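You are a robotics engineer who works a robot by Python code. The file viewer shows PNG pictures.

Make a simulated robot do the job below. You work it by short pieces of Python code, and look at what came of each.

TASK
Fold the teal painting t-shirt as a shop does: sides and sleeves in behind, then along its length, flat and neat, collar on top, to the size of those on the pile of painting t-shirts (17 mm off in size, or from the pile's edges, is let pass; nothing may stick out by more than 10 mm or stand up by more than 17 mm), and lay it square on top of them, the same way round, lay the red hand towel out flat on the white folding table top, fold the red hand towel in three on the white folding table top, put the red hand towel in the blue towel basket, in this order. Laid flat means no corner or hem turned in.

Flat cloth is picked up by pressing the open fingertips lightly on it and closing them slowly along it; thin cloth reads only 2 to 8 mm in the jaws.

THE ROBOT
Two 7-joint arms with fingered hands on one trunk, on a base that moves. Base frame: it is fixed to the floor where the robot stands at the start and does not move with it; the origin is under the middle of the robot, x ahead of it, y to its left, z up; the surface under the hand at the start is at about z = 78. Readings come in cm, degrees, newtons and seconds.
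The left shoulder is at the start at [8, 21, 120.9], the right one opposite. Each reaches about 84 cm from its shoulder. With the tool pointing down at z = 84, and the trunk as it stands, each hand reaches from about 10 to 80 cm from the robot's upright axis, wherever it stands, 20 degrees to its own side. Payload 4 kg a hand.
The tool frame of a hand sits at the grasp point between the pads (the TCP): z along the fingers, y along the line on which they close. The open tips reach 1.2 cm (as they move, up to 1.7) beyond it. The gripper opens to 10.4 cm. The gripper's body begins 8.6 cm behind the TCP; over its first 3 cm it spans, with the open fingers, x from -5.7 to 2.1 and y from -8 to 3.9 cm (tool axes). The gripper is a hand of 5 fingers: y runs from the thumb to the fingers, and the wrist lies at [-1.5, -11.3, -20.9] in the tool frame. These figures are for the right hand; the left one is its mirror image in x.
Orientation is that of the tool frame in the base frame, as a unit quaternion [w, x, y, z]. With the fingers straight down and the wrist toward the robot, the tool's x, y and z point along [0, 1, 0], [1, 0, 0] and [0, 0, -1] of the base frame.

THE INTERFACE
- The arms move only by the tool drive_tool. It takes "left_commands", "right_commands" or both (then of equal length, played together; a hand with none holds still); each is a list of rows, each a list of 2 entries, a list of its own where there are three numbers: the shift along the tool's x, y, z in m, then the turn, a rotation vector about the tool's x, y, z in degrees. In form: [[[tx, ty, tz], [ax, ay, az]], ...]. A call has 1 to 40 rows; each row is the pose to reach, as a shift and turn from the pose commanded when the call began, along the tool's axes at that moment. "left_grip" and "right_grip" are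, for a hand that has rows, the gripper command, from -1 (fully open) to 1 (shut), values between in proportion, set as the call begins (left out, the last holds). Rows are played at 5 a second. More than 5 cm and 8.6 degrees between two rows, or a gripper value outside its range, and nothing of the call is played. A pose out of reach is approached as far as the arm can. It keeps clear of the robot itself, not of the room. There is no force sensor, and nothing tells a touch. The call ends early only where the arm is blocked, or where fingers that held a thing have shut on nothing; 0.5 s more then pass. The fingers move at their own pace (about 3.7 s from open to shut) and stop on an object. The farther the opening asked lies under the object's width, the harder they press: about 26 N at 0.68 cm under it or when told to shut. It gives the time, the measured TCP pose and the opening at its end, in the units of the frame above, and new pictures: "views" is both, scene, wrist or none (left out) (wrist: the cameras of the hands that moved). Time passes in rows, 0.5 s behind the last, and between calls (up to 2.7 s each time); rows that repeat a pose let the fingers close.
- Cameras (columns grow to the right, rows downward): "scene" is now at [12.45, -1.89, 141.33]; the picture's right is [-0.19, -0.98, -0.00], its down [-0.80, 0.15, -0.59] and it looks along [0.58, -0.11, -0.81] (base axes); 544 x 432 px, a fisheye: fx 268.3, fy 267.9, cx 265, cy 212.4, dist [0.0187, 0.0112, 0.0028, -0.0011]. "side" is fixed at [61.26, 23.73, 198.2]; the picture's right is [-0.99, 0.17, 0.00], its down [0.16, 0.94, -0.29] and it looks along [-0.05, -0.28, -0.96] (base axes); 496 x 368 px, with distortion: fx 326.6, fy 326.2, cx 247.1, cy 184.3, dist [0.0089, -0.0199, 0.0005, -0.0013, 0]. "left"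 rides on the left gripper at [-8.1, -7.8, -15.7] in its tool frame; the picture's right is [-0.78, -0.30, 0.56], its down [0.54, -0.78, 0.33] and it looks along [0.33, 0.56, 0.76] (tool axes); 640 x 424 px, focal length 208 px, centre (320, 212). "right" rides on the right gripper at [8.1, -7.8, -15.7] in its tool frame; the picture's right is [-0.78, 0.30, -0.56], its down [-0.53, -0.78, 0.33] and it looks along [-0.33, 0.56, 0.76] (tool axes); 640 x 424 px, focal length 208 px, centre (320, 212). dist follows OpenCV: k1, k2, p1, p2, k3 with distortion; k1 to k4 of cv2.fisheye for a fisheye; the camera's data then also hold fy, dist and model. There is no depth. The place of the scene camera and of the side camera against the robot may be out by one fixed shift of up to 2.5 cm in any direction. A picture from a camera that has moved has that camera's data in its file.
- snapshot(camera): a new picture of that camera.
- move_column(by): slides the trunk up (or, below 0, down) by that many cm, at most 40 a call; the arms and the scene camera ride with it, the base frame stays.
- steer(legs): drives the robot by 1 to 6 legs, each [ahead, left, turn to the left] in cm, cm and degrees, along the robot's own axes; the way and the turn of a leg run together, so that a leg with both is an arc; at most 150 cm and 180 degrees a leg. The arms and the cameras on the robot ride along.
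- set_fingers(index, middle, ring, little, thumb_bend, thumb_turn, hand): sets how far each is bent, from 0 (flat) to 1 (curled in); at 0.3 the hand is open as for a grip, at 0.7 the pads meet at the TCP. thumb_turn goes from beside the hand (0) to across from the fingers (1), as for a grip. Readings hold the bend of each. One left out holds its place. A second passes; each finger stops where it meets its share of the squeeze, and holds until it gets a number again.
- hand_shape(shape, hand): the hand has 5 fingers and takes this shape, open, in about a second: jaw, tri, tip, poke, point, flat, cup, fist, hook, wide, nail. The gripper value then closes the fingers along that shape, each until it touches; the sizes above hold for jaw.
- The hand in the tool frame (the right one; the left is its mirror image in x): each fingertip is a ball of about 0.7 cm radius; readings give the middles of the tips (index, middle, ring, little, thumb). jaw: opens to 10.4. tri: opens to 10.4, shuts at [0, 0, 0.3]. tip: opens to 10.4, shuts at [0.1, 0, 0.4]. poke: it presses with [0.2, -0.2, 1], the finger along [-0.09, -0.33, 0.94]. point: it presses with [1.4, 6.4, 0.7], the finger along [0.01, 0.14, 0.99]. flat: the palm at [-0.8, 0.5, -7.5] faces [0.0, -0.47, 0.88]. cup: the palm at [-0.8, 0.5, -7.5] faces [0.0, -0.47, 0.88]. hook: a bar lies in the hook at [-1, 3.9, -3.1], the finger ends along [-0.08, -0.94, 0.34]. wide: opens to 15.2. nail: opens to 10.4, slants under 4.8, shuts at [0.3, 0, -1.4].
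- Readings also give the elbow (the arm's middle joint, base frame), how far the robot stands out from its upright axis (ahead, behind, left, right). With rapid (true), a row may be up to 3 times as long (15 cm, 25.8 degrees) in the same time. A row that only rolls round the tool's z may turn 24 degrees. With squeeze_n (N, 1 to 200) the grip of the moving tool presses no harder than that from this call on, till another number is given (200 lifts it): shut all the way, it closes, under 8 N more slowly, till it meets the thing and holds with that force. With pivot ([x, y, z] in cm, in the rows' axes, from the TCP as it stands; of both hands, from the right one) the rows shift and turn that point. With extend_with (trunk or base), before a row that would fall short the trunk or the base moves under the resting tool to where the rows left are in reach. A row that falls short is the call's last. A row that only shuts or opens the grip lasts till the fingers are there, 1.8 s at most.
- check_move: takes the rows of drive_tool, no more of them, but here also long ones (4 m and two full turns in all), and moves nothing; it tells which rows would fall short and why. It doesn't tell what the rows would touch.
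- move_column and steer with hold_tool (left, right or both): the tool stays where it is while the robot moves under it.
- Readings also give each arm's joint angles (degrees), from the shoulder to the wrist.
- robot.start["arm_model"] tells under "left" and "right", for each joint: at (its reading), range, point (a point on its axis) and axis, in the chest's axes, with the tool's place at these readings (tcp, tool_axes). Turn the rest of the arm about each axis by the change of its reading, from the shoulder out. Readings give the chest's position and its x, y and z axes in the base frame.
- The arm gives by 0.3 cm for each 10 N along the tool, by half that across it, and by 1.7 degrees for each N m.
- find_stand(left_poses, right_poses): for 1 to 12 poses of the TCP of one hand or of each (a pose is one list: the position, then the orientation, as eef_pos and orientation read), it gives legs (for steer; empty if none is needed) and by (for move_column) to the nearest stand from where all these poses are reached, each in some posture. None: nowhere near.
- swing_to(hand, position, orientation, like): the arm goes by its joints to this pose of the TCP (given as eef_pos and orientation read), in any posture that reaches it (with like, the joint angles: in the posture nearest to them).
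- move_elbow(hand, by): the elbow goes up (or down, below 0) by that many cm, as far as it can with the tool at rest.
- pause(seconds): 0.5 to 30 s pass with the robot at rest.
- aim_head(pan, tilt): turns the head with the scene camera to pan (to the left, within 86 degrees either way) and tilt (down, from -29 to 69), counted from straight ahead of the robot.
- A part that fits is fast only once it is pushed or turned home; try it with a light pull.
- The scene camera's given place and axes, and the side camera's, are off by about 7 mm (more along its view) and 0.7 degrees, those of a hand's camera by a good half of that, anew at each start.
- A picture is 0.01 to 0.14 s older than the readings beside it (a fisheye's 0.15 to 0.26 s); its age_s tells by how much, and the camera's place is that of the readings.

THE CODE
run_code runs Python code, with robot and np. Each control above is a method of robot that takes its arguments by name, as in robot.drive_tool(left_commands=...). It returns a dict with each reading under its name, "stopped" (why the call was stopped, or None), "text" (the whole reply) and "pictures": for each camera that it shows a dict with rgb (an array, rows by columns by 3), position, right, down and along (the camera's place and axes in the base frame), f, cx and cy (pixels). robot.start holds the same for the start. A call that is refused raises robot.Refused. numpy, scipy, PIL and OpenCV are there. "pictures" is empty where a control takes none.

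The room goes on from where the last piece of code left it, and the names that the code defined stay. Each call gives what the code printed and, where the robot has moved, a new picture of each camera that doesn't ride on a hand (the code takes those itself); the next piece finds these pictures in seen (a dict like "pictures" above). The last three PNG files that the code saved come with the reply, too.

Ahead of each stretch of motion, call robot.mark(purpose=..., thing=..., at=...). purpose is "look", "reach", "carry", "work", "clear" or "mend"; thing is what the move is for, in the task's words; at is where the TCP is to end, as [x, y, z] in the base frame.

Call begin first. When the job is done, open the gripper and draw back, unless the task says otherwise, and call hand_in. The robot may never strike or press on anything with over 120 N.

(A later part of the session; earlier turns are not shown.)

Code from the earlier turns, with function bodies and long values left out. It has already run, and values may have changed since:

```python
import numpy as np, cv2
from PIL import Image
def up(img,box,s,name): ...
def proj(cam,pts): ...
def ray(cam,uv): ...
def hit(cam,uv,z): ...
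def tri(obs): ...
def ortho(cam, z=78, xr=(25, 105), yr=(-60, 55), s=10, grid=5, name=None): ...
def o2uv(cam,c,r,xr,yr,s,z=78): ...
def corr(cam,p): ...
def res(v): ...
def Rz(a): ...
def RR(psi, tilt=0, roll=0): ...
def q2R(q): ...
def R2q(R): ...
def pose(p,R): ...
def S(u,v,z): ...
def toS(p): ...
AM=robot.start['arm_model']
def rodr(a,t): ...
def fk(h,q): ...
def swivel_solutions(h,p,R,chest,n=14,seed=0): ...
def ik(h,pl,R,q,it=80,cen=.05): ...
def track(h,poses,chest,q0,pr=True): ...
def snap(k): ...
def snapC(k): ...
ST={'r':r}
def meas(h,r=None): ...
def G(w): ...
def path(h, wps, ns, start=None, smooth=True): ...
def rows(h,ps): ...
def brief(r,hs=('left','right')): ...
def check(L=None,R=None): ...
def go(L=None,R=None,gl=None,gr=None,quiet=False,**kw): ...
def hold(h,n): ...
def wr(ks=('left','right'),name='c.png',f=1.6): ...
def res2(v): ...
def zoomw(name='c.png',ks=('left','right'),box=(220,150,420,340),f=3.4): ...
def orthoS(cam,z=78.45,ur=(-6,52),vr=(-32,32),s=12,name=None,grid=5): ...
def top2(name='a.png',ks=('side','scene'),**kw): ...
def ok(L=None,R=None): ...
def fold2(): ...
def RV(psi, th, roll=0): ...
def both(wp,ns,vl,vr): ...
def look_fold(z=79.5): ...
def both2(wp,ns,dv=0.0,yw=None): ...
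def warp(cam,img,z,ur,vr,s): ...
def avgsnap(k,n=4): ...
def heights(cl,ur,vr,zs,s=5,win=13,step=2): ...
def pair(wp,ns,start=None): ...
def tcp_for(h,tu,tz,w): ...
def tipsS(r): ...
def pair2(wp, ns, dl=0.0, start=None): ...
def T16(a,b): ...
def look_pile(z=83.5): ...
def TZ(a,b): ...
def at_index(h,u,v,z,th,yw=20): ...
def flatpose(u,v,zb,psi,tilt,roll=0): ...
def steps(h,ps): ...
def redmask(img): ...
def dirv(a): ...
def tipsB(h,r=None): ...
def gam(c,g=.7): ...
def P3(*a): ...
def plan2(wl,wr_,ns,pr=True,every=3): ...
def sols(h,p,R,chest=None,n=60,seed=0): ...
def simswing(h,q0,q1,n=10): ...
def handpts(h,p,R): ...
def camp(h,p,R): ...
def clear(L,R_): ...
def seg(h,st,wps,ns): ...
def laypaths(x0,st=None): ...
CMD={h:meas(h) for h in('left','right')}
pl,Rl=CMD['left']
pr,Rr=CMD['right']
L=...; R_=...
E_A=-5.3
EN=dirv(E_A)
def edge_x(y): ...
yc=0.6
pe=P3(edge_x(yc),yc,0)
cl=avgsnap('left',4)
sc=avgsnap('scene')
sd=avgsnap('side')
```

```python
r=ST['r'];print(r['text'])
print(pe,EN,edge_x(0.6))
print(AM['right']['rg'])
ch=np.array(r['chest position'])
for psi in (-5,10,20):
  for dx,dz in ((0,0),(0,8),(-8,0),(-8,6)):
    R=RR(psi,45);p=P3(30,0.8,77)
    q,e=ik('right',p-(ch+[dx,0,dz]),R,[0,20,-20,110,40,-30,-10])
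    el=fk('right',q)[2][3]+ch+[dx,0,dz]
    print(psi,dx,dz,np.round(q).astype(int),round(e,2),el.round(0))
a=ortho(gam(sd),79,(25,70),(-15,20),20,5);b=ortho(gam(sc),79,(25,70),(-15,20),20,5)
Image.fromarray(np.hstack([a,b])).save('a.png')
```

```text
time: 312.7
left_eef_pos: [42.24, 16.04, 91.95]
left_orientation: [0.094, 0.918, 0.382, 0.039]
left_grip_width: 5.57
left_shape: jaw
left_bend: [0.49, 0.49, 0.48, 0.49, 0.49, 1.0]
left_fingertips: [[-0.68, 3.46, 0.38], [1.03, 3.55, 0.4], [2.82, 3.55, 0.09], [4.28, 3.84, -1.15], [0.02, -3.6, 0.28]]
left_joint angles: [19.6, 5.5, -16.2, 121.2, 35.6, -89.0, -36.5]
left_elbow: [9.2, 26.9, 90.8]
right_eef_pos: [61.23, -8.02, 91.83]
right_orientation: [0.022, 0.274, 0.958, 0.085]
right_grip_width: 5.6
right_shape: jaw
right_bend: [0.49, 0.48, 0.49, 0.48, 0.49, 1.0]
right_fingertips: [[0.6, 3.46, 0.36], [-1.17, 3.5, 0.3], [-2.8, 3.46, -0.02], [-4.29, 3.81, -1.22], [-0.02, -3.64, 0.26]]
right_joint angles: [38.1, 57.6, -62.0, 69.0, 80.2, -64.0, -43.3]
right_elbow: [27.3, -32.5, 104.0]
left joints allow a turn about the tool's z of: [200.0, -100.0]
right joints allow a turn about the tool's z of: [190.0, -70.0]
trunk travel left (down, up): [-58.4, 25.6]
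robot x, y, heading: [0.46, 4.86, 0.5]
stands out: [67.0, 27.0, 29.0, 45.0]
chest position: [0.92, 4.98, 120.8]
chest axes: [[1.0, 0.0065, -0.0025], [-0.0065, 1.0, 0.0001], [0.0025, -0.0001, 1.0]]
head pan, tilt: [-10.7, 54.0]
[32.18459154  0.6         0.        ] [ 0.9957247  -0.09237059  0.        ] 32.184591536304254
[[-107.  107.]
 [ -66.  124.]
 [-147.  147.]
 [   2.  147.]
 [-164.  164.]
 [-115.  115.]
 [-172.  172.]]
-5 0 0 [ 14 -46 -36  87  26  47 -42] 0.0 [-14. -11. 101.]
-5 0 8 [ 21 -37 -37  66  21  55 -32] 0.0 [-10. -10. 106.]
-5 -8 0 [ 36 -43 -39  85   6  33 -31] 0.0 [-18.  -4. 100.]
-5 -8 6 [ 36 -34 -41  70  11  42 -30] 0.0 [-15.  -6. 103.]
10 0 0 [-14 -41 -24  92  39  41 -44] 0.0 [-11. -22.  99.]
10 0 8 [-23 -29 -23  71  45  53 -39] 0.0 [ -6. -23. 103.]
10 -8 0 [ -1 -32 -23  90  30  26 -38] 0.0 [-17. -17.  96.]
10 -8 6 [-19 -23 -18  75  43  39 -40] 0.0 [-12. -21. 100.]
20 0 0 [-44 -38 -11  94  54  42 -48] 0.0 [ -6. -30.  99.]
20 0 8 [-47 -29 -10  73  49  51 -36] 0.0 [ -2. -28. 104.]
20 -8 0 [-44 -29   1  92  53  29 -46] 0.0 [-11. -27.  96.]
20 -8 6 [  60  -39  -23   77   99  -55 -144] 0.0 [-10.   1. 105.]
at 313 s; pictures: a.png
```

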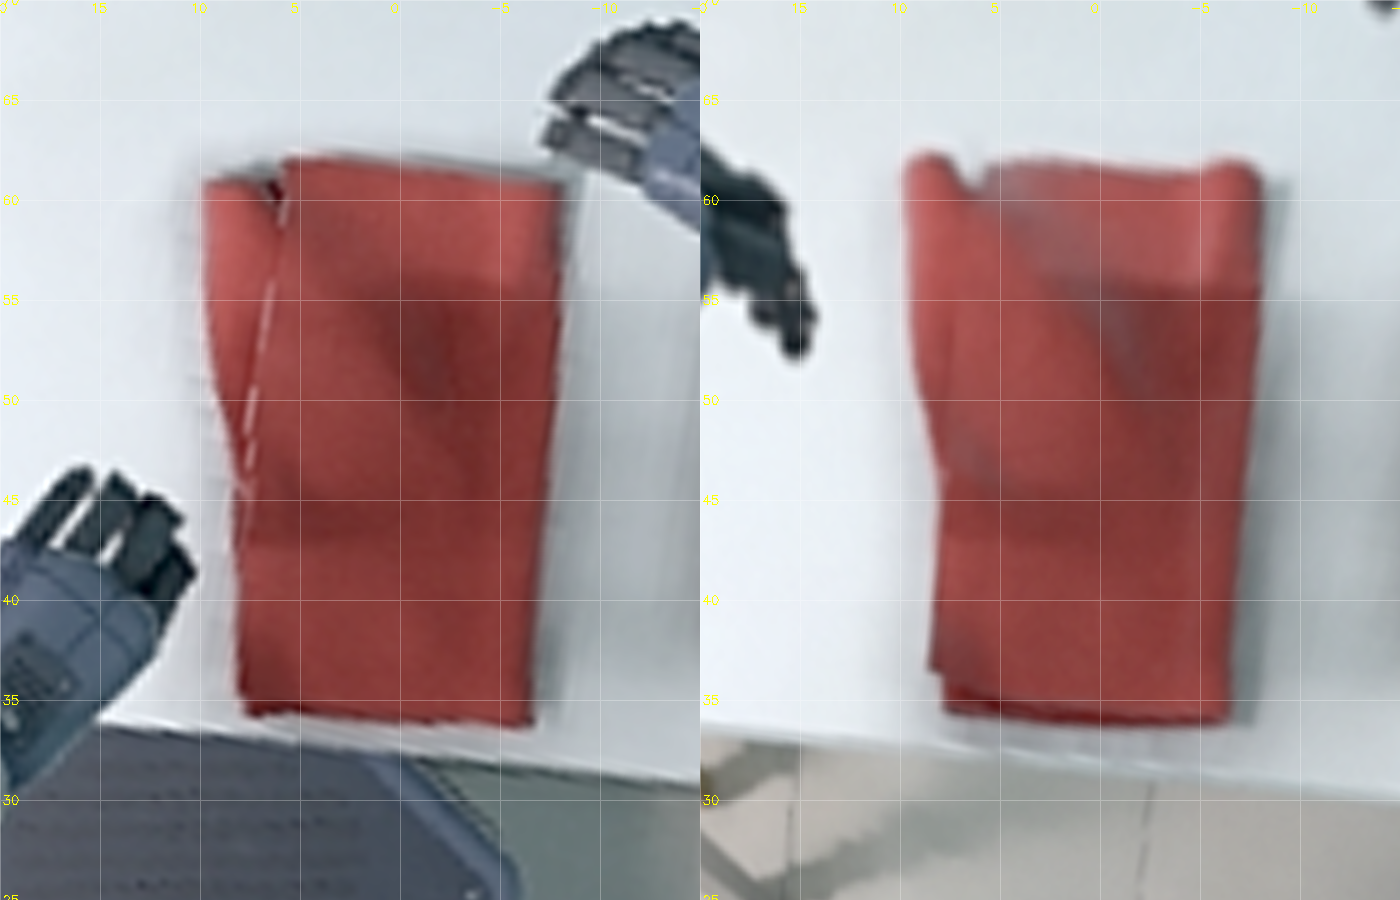

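```python
Rc=RR(4,42)
FT=np.array([-0.25,5.9,0.35]);TH=np.array([0,-6,0.2])
def tcp_for(tip,R,w=10.4): return np.array(tip,float)-R@np.array([-0.25,0.7+w/2,0.35])
f0=P3(39.3,0.2,79.3)
p0=tcp_for(f0,Rc);print('tcp',p0,'thumb',p0+Rc@TH)
pa=p0+[-.6,0,5.2]
pm=P3(43,-3,90.5)
Rr=path('right',[(pm,RR(22,30)),(pa,Rc),(p0+[0,0,1.3],Rc),(p0,Rc)],[8,5,3,3])
pl,Rl=CMD['left']
L=path('left',[(pl+[-1,5,1],Rl),(pl+[-1,5,1],Rl)],[8,11])
print(steps('right',Rr),ok(L,Rr))
for p,R in Rr: print(np.round(p,1),'thumb',np.round(p+R@TH,1),'fing',np.round(p+R@FT,1))
clear(L,Rr)
sl=[(p0-EN*s,Rc) for s in np.linspace(0,6.9,8)[1:]]
print(ok(None,Rr+sl))
q=track('right',(Rr+sl)[1::2],ch,ST['r']['right_joint angles'])
print(robot.check_move(right_commands=rows('right',Rr+sl))['text'])
```

```text
tcp [34.67506174  0.12720329 75.61223011] thumb [30.3605545  -0.17449645 71.44881751]
(np.float64(3.34), np.float64(5.13)) (True, 'every row is in reach')
[58.5 -7.4 92. ] thumb [ 55.1 -12.1  90.5] fing [62.2 -2.8 92.9]
[56.1 -6.8 91.9] thumb [ 52.3 -11.1  90.2] fing [60.  -2.5 93.1]
[53.7 -6.1 91.8] thumb [ 49.7 -10.1  89.8] fing [58.  -2.3 93.2]
[51.4 -5.5 91.6] thumb [47.2 -9.1 89.4] fing [55.9 -2.  93.3]
[49.2 -4.9 91.4] thumb [44.8 -8.1 88.9] fing [53.9 -1.8 93.3]
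[47.1 -4.3 91.1] thumb [42.5 -7.1 88.4] fing [51.9 -1.6 93.3]
[45.  -3.6 90.8] thumb [40.3 -6.  87.9] fing [49.9 -1.4 93.3]
[43.  -3.  90.5] thumb [38.3 -4.9 87.3] fing [48.  -1.3 93.1]
[40.8 -2.3 89.5] thumb [36.1 -3.9 86.1] fing [45.8 -0.9 92.4]
[38.4 -1.4 87.6] thumb [33.8 -2.7 84. ] fing [43.4 -0.4 90.6]
[36.3 -0.7 85.1] thumb [31.7 -1.6 81.4] fing [41.1  0.1 88.4]
[34.7 -0.1 82.7] thumb [30.2 -0.7 78.8] fing [39.4  0.3 86.2]
[34.1  0.1 80.8] thumb [29.8 -0.2 76.6] fing [38.7  0.2 84.5]
[34.2  0.1 79.3] thumb [29.9 -0.2 75.1] fing [38.9  0.2 83. ]
[34.5  0.1 77.9] thumb [30.2 -0.2 73.7] fing [39.1  0.2 81.6]
[34.7  0.1 76.9] thumb [30.4 -0.2 72.7] fing [39.3  0.2 80.6]
[34.7  0.1 76.3] thumb [30.4 -0.2 72.1] fing [39.3  0.2 80. ]
[34.7  0.1 75.8] thumb [30.4 -0.2 71.6] fing [39.3  0.2 79.5]
[34.7  0.1 75.6] thumb [30.4 -0.2 71.4] fing [39.3  0.2 79.3]
camL-handR [39.  37.6 36.2 34.9 33.6 32.4 31.1 29.8 28.4 27.5 27.4 27.9 28.7 29.8
 30.7 31.4 31.8 32.2 32.3]
camR-handL [27.1 26.4 25.8 25.5 25.2 25.1 25.  24.9 25.2 25.8 26.5 27.2 27.5 27.7
 27.9 28.1 28.3 28.5 28.6]
(True, 'every row is in reach')
r [56. -7. 92.] err 0.0 [ 48  45 -65  90  64 -60 -29] elbow [ 21. -32.  99.] margin 55@6
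r [51. -6. 92.] err 0.0 [ 55  23 -63 106  44 -62 -25] elbow [ 13. -26.  93.] margin 40@4
r [47. -4. 91.] err 0.0 [ 47  -5 -47 118  29 -61 -36] elbow [  5. -14.  91.] margin 29@4
r [43. -3. 90.] err 0.0 [ 32 -25 -33 124  22 -44 -38] elbow [-4. -9. 94.] margin 22@4
r [38. -1. 88.] err 0.0 [ 16 -41 -27 122  16 -15 -35] elbow [-12. -11.  99.] margin 25@2
r [35. -0. 83.] err 0.0 [ 10 -46 -28 109  30  14 -49] elbow [-14. -13. 101.] margin 19@2
r [34.  0. 79.] err 0.0 [ -3 -39 -28  98  48  32 -58] elbow [-12. -18.  99.] margin 26@2
r [35.  0. 77.] err 0.0 [-12 -34 -25  93  57  38 -60] elbow [ -9. -20.  97.] margin 32@2
r [35.  0. 76.] err 0.0 [-18 -31 -24  90  61  42 -60] elbow [ -7. -22.  96.] margin 34@2
r [34.  0. 76.] err 0.0 [-22 -31 -23  90  63  45 -61] elbow [ -7. -23.  96.] margin 34@2
r [32.  0. 76.] err 0.0 [-27 -32 -24  90  66  51 -61] elbow [ -7. -25.  96.] margin 33@2
r [30.  1. 76.] err 0.0 [-30 -33 -26  90  67  55 -61] elbow [ -6. -26.  97.] margin 32@2
r [28.  1. 76.] err 0.0 [-32 -34 -28  89  68  60 -61] elbow [ -6. -26.  97.] margin 31@2
every row is in reach
right fingertips at the last pose, as now bent (base frame): [[30.8, 1.5, 77.5], [30.9, -0.2, 77.5], [30.7, -1.9, 77.8], [30.3, -3.5, 78.9], [25.5, 0.5, 72.9]]
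at 313 s; pictures: scene, side
```

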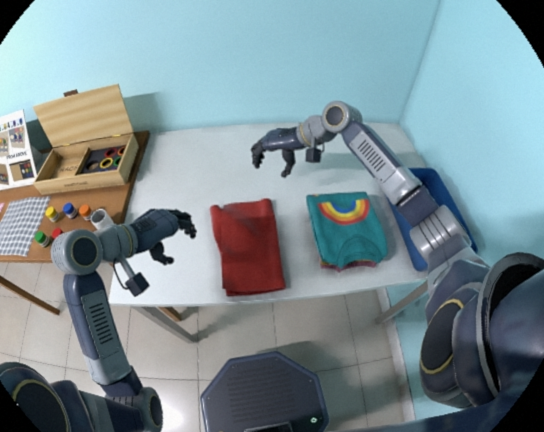

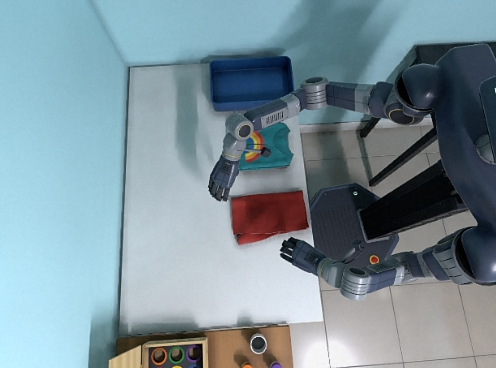

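```python
robot.mark(purpose='mend',thing='red hand towel',at=[float(v) for v in np.round(p0,1)])
if ok(L,Rr)[0]:
    r=go(L,Rr,gr=-1)
print(tipsB('right'))
cs=wr()
```

```text
t 318.4 stopped None chest z 120.87
  left [41.21 20.84 92.86] dev [ 0.21 -0.16 -0.14] [0.1 0.2 0.2] w 5.57 bend [0.49, 0.49, 0.48, 0.49, 0.49, 1.0] q [ 26   7 -10 122  42 -96 -43] el [9.8, 27.1, 90.9]
    tips z [93.2  93.19 93.49 94.77 91.85] y [3.46, 3.55, 3.55, 3.84, -3.6]
  right [34.88  0.16 75.78] dev [0.2  0.03 0.17] [-0.2 -0.4  0.1] w 9.69 bend [0.3, 0.3, 0.3, 0.34, 0.33, 0.97] q [ 10 -39 -29  90  24  30 -37] el [-11.3, -13.4, 98.7]
    tips z [79.56 79.44 79.79 80.72 71.67] y [5.92, 5.89, 5.97, 5.43, -5.89]
[[39.4  1.1 79.6]
 [39.6 -0.6 79.4]
 [39.5 -2.2 79.8]
 [38.  -3.8 80.7]
 [30.7 -0.1 71.7]]
at 319 s; pictures: scene, side, c.png
```

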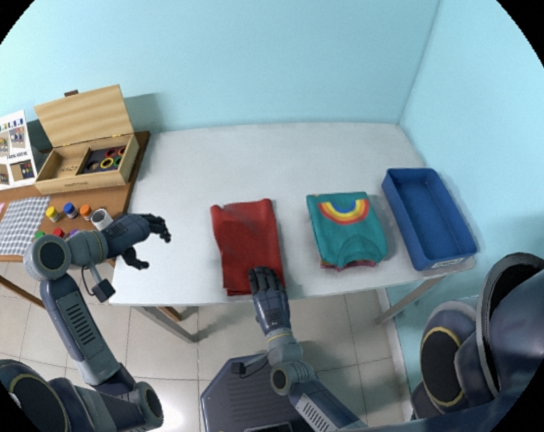

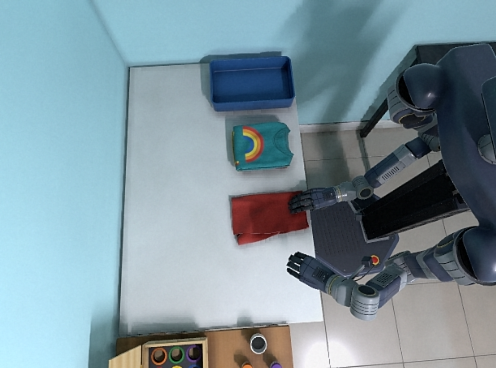

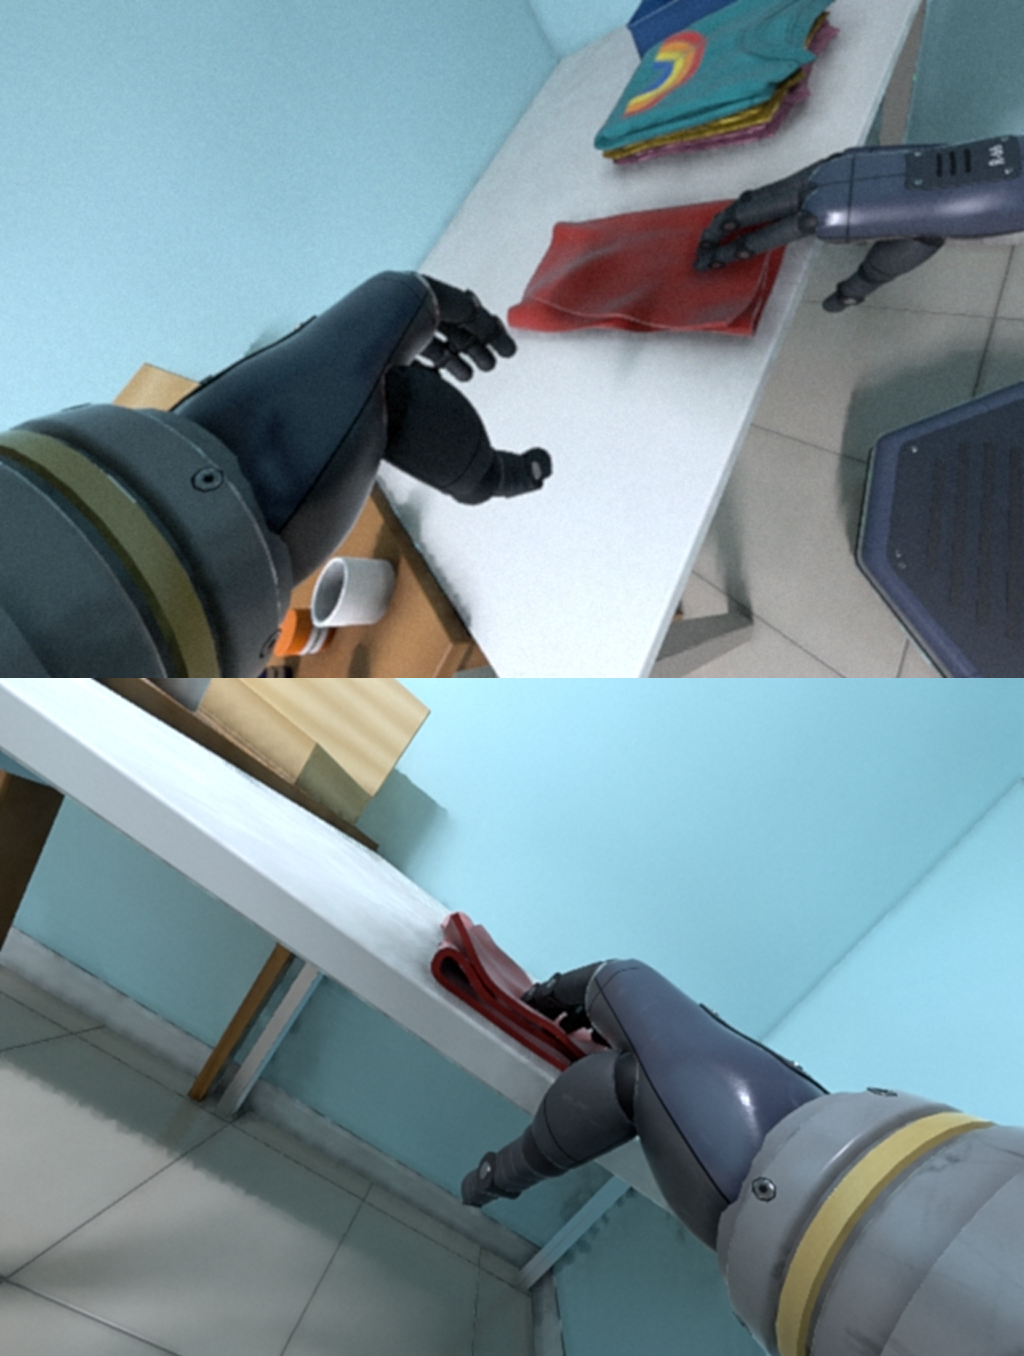

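```python
scB=avgsnap('scene');sdB=avgsnap('side')
p1=p0-EN*6.9+[0,0,-.15]
sl=[(p0-EN*s+[0,0,-.15],Rc) for s in (0.3,1.1,2.3,3.6,4.9,6.0,6.7,6.9)]
robot.mark(purpose='mend',thing='red hand towel',at=[float(v) for v in np.round(p1,1)])
if ok(None,sl)[0]: r=go(None,sl)
print(tipsB('right'))
cs=wr()
```

```text
t 326.1 stopped None chest z 120.87
  right [28.1   0.77 75.87] dev [0.3  0.01 0.41] [ 0.3 -0.8 -0.1] w 9.63 bend [0.34, 0.3, 0.3, 0.33, 0.33, 0.97] q [  6 -48 -28  89  21  41 -35] el [-14.5, -14.8, 101.9]
    tips z [79.27 79.55 79.87 80.86 71.73] y [5.37, 5.89, 5.98, 5.44, -5.89]
[[32.2  1.6 79.3]
 [32.8  0.  79.6]
 [32.7 -1.7 79.9]
 [31.2 -3.3 80.9]
 [23.9  0.5 71.7]]
at 327 s; pictures: scene, side, c.png
```

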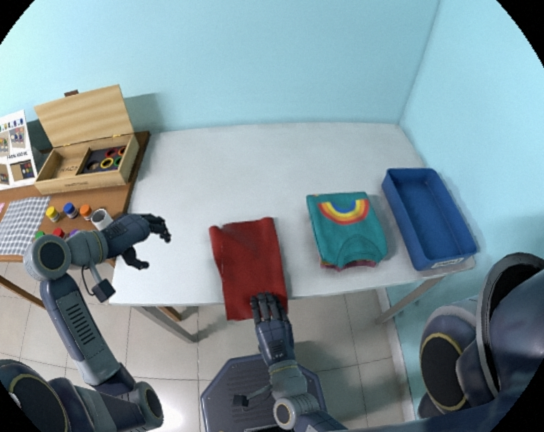

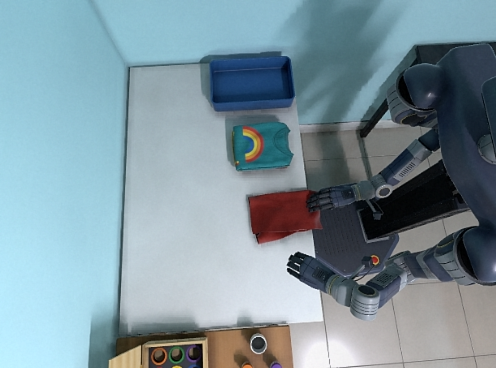

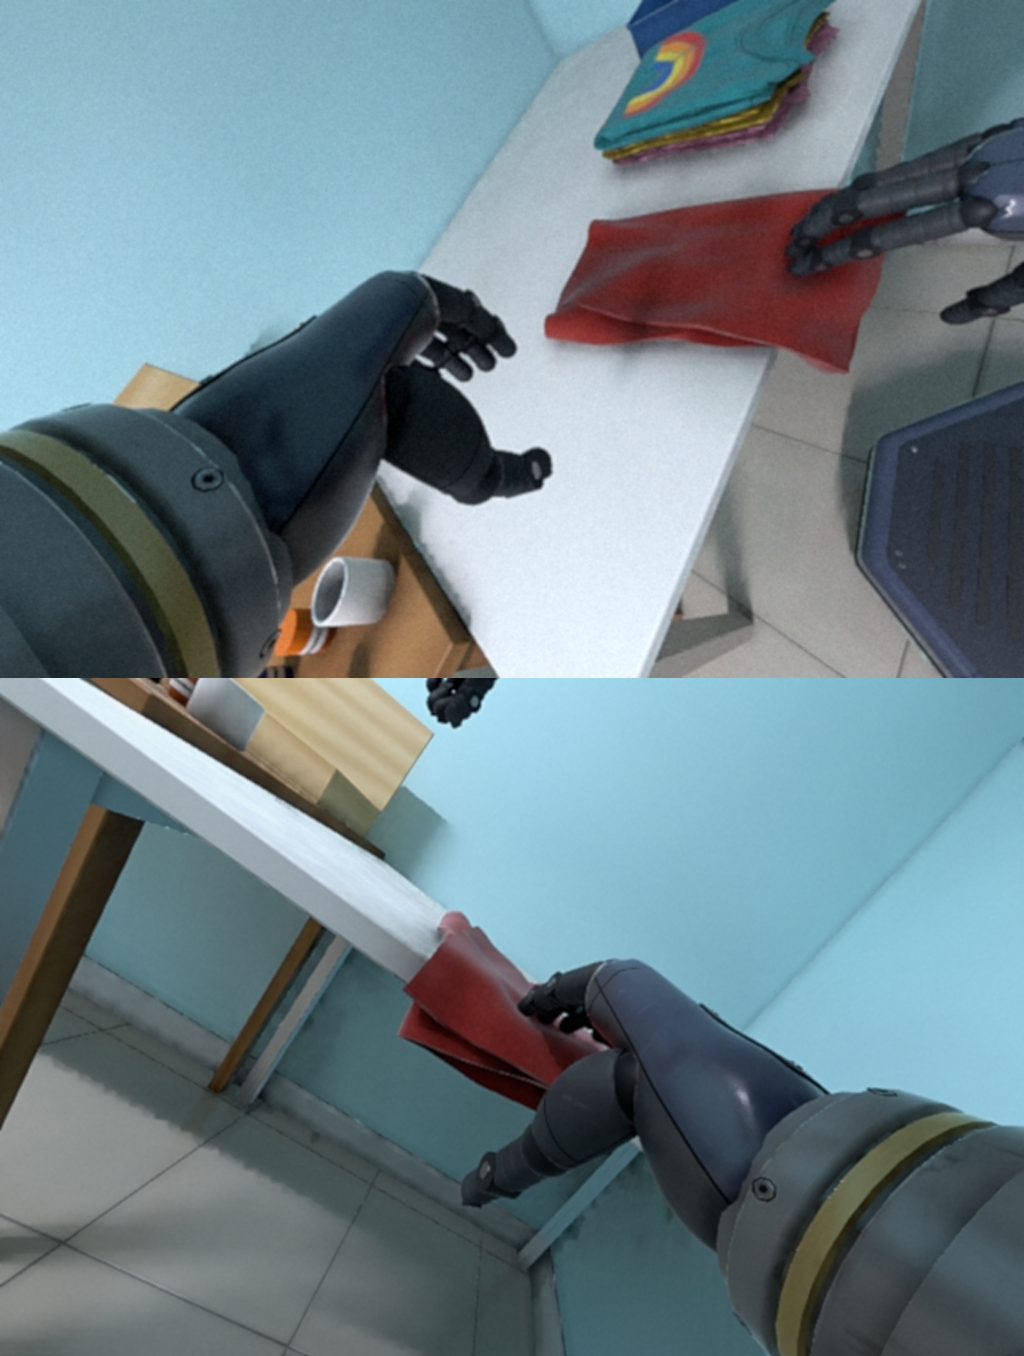

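```python
sc=avgsnap('scene');sd=avgsnap('side')
a=ortho(gam(sd),78.5,(20,65),(-15,20),20,5);b=ortho(gam(sc),78.5,(20,65),(-15,20),20,5)
Image.fromarray(np.hstack([a,b])).save('a.png')
cr=avgsnap('right');cl=avgsnap('left')
A=cv2.resize(gam(cr)['rgb'][130:340,220:420],None,fx=4,fy=4,interpolation=cv2.INTER_CUBIC)
B=cv2.resize(gam(cl)['rgb'][70:280,420:620],None,fx=4,fy=4,interpolation=cv2.INTER_CUBIC)
Image.fromarray(np.hstack([A,B])).save('b.png')
```

```text
at 329 s; pictures: a.png, b.png
```

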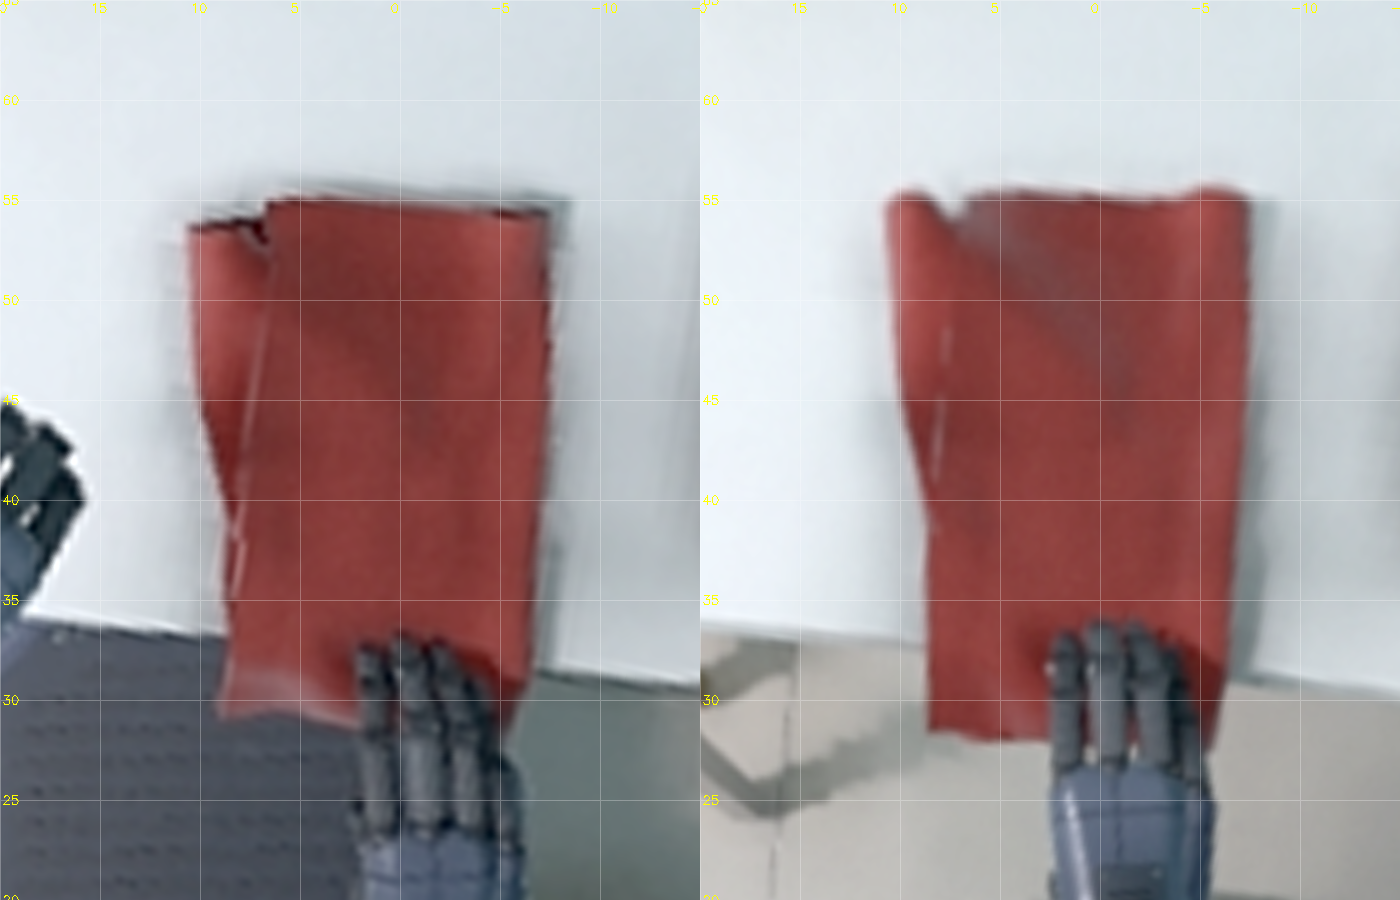

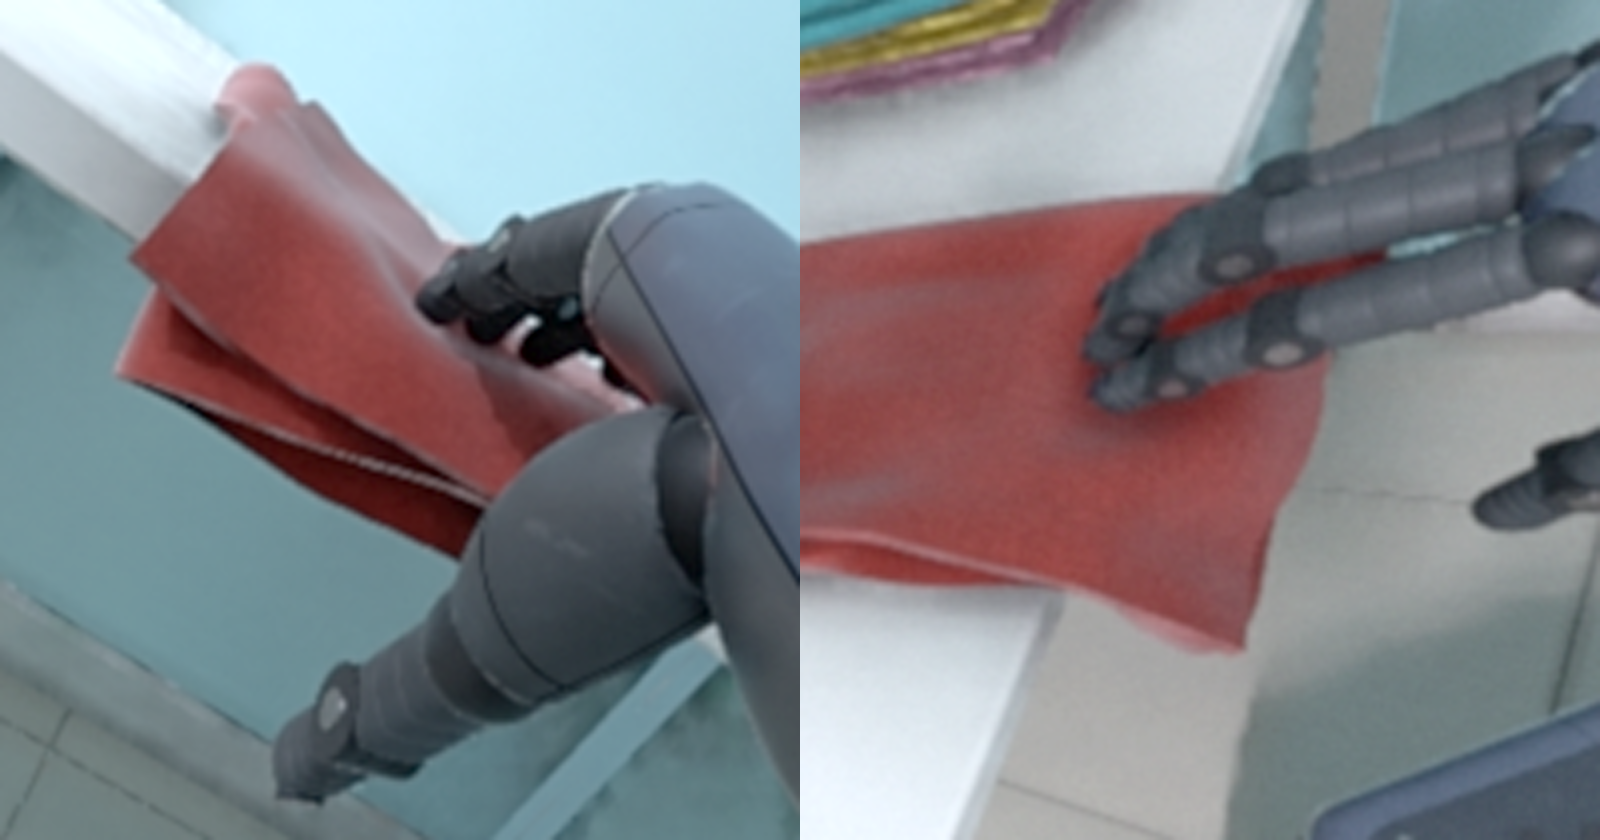

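```python
print(tri([(cr,(252.5,194.5)),(cl,(531.3,232.5))]))
def arcpt(cam,uv,Ls=(4.0,4.6,5.2)):
    d=ray(cam,uv);p=np.asarray(cam['position']);out=[]
    for x in (27.5,28.5,29.5,30.5,31.5):
        t=(x-p[0])/d[0];X=p+d*t;out.append((np.round(X,1).tolist(),round(float(np.hypot(edge_x(X[1])-X[0],78.2-X[2])),1)))
    return out
for nm,uv in (('corner low',(248.75,223.75)),('low1',(270,235)),('low2',(295,251)),('low3',(335,269)),('mid',(335,254)),('top',(335,250))):
    print(nm,arcpt(cr,uv))
# table edge check in the right camera
im=gam(cr)['rgb'].copy();im=cv2.resize(im,None,fx=2,fy=2,interpolation=cv2.INTER_CUBIC)
for z,c in ((78.05,(0,255,0)),(75,(255,255,0))):
    for y in range(-30,36,3):
        u=proj(cr,[edge_x(y),y,z]);cv2.circle(im,(int(u[0]*2+.5),int(u[1]*2+.5)),2,c,-1)
Image.fromarray(im).save('a.png')
```

```text
(array([28.71579323,  8.70390835, 76.68685635]), [array([-0.4, -0.1]), array([-0. , -0.3])])
corner low [([27.5, 7.6, 74.8], 6.3), ([28.5, 7.5, 74.4], 5.8), ([29.5, 7.5, 73.9], 5.4), ([30.5, 7.5, 73.5], 5.3), ([31.5, 7.5, 73.0], 5.4)]
low1 [([27.5, 5.6, 74.9], 6.1), ([28.5, 5.5, 74.5], 5.5), ([29.5, 5.3, 74.1], 5.2), ([30.5, 5.2, 73.6], 5.0), ([31.5, 5.0, 73.2], 5.1)]
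low2 [([27.5, 3.0, 74.9], 5.9), ([28.5, 2.7, 74.5], 5.4), ([29.5, 2.4, 74.0], 5.1), ([30.5, 2.1, 73.6], 5.0), ([31.5, 1.8, 73.1], 5.1)]
low3 [([27.5, -1.1, 75.5], 5.3), ([28.5, -1.7, 75.0], 4.7), ([29.5, -2.2, 74.6], 4.3), ([30.5, -2.8, 74.2], 4.2), ([31.5, -3.3, 73.8], 4.4)]
mid [([27.5, -0.2, 76.7], 4.9), ([28.5, -0.7, 76.3], 4.0), ([29.5, -1.1, 76.0], 3.3), ([30.5, -1.6, 75.7], 2.9), ([31.5, -2.1, 75.3], 2.9)]
top [([27.5, 0.1, 77.0], 4.8), ([28.5, -0.4, 76.7], 3.9), ([29.5, -0.9, 76.4], 3.1), ([30.5, -1.3, 76.0], 2.6), ([31.5, -1.8, 75.7], 2.5)]
at 329 s; pictures: a.png
```

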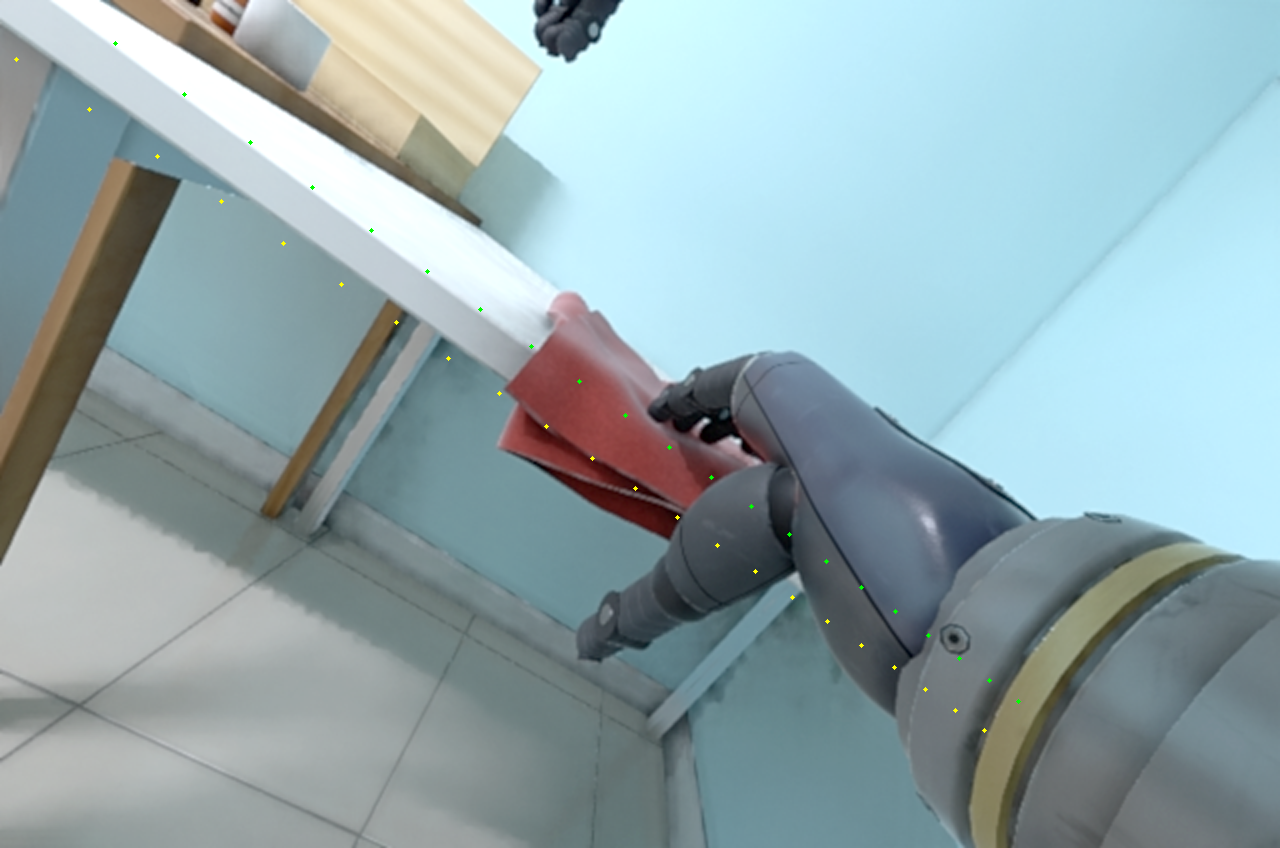

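```python
Rs=RR(2,47)
def from_thumb(t,R,g): return np.array(t,float)+R@np.array([0,g/2+.03,-.22])
g0=11.9
wa=[(from_thumb(P3(25.0,.6,72.2),RR(3.5,44.5),g0),RR(3.5,44.5)),(from_thumb(P3(31.6,1.3,72.0),Rs,g0),Rs)]
A_=path('right',wa,[2,5])
B_=[]
for i in range(1,13):
    g=max(5.5,g0-.56*i);z=80.75-g*np.sin(np.radians(47))
    x=np.interp(z,[72,73.5,74.8,76.8],[31.6,31.55,31.15,30.35])
    B_.append((from_thumb(P3(x,1.3,z),Rs,g),Rs))
for p,R in A_: print(np.round(p,1),'thumb',np.round(p+R@TH,1),'fing',np.round(p+R@FT,1))
print(steps('right',A_+B_),ok(None,A_+B_))
robot.mark(purpose='mend',thing='red hand towel',at=[float(v) for v in np.round(B_[-1][0],1)])
if ok(None,A_+B_)[0]:
    r=go(None,A_)
    print(tipsB('right'))
    c1=wr(name='b.png')
    if not r['stopped']:
        r=go(None,B_,gr=G(4.0));print(tipsB('right'))
        cs=wr()
```

```text
[28.4  0.8 76.2] thumb [24.1  0.5 71.9] fing [32.9  0.8 80. ]
[29.1  0.9 76.5] thumb [25.   0.6 72.2] fing [33.6  0.9 80.4]
[30.   0.9 76.5] thumb [25.9  0.7 72.2] fing [34.4  0.9 80.5]
[31.1  1.  76.5] thumb [27.1  0.8 72.1] fing [35.5  1.  80.5]
[32.4  1.1 76.5] thumb [28.4  1.  72.1] fing [36.8  1.1 80.5]
[33.9  1.3 76.5] thumb [29.9  1.1 72. ] fing [38.2  1.2 80.6]
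[35.5  1.4 76.5] thumb [31.6  1.3 72. ] fing [39.8  1.3 80.6]
(np.float64(1.65), np.float64(1.27)) (True, 'every row is in reach')
t 331.8 stopped None chest z 120.87
  right [35.67  1.37 76.44] dev [ 0.15 -0.07 -0.08] [ 0.   0.2 -0. ] w 10.05 bend [0.36, 0.3, 0.3, 0.32, 0.3, 0.97] q [ 14 -37 -34  86  22  37 -37] el [-10.4, -12.4, 98.0]
    tips z [79.8  80.44 80.74 81.7  72.01] y [4.96, 5.89, 5.98, 5.49, -5.89]
[[39.3  2.1 79.8]
 [40.   0.4 80.4]
 [39.9 -1.2 80.7]
 [38.2 -2.8 81.7]
 [31.8  1.3 72. ]]
t 335.3 stopped None chest z 120.86
  right [32.26  1.26 78.75] dev [ 0.15 -0.1  -0.16] [-0.   0.3 -0.1] w 3.11 bend [0.59, 0.59, 0.62, 0.62, 0.59, 1.0] q [ 10 -44 -32  92  23  39 -39] el [-13.2, -13.4, 100.5]
    tips z [80.11 80.14 80.09 80.95 77.07] y [2.21, 2.2, 1.88, 1.93, -2.16]
[[34.   2.  80.1]
 [34.   0.2 80.1]
 [33.7 -1.5 80.1]
 [32.9 -3.  81. ]
 [30.9  1.2 77.1]]
at 335 s; pictures: scene, side, b.png, c.png
```

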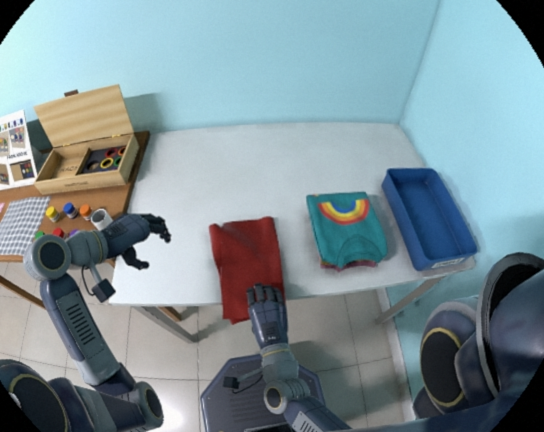

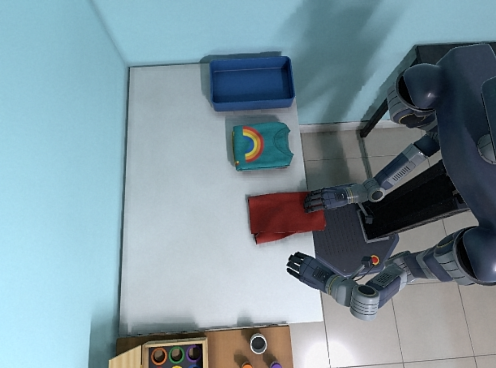

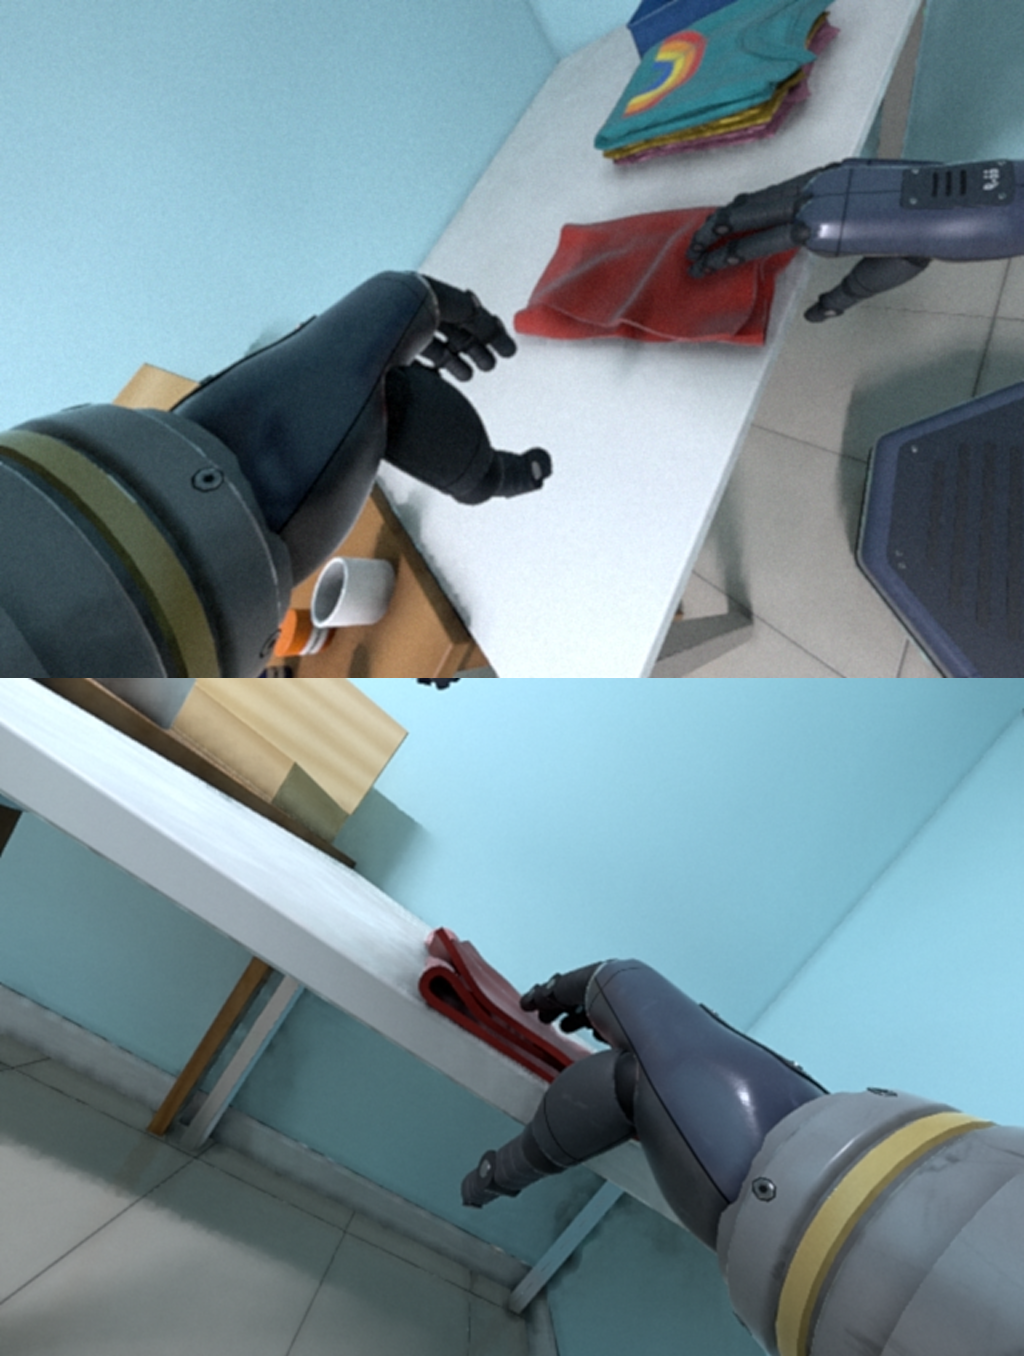

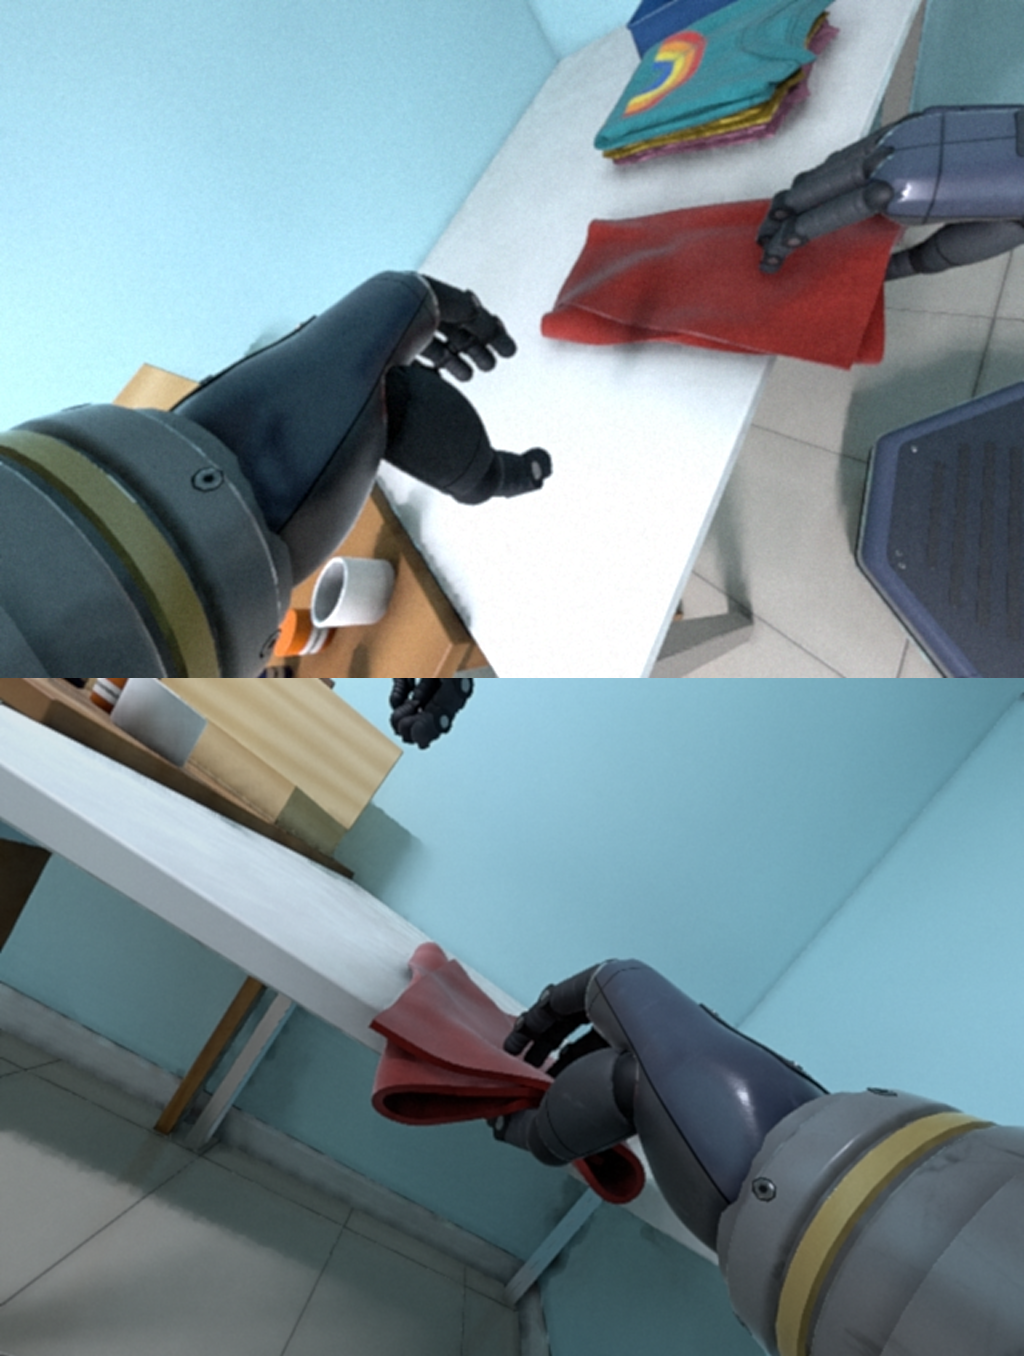

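```python
pc=P3(31.5,1.35,80.4)
C_=path('right',[(pc,Rs),(pc,Rs)],[3,4],smooth=False)
robot.mark(purpose='mend',thing='red hand towel',at=[31.5,1.4,80.4])
if ok(None,C_)[0]: r=go(None,C_,gr=1)
print(tipsB('right'));cs=wr()
```

```text
t 337.2 stopped None chest z 120.86
  right [31.69  1.26 80.23] dev [ 0.19 -0.09 -0.17] [ 0.   0.3 -0. ] w 1.09 bend [0.66, 0.65, 0.69, 0.69, 0.68, 1.0] q [  9 -47 -32  95  22  38 -40] el [-14.1, -13.4, 101.5]
    tips z [80.84 81.01 80.88 81.86 79.92] y [1.25, 1.43, 0.91, 1.13, -0.44]
[[32.8  1.9 80.8]
 [33.   0.1 81. ]
 [32.4 -1.6 80.9]
 [31.8 -3.1 81.9]
 [31.4  1.4 79.9]]
at 337 s; pictures: scene, side, c.png
```

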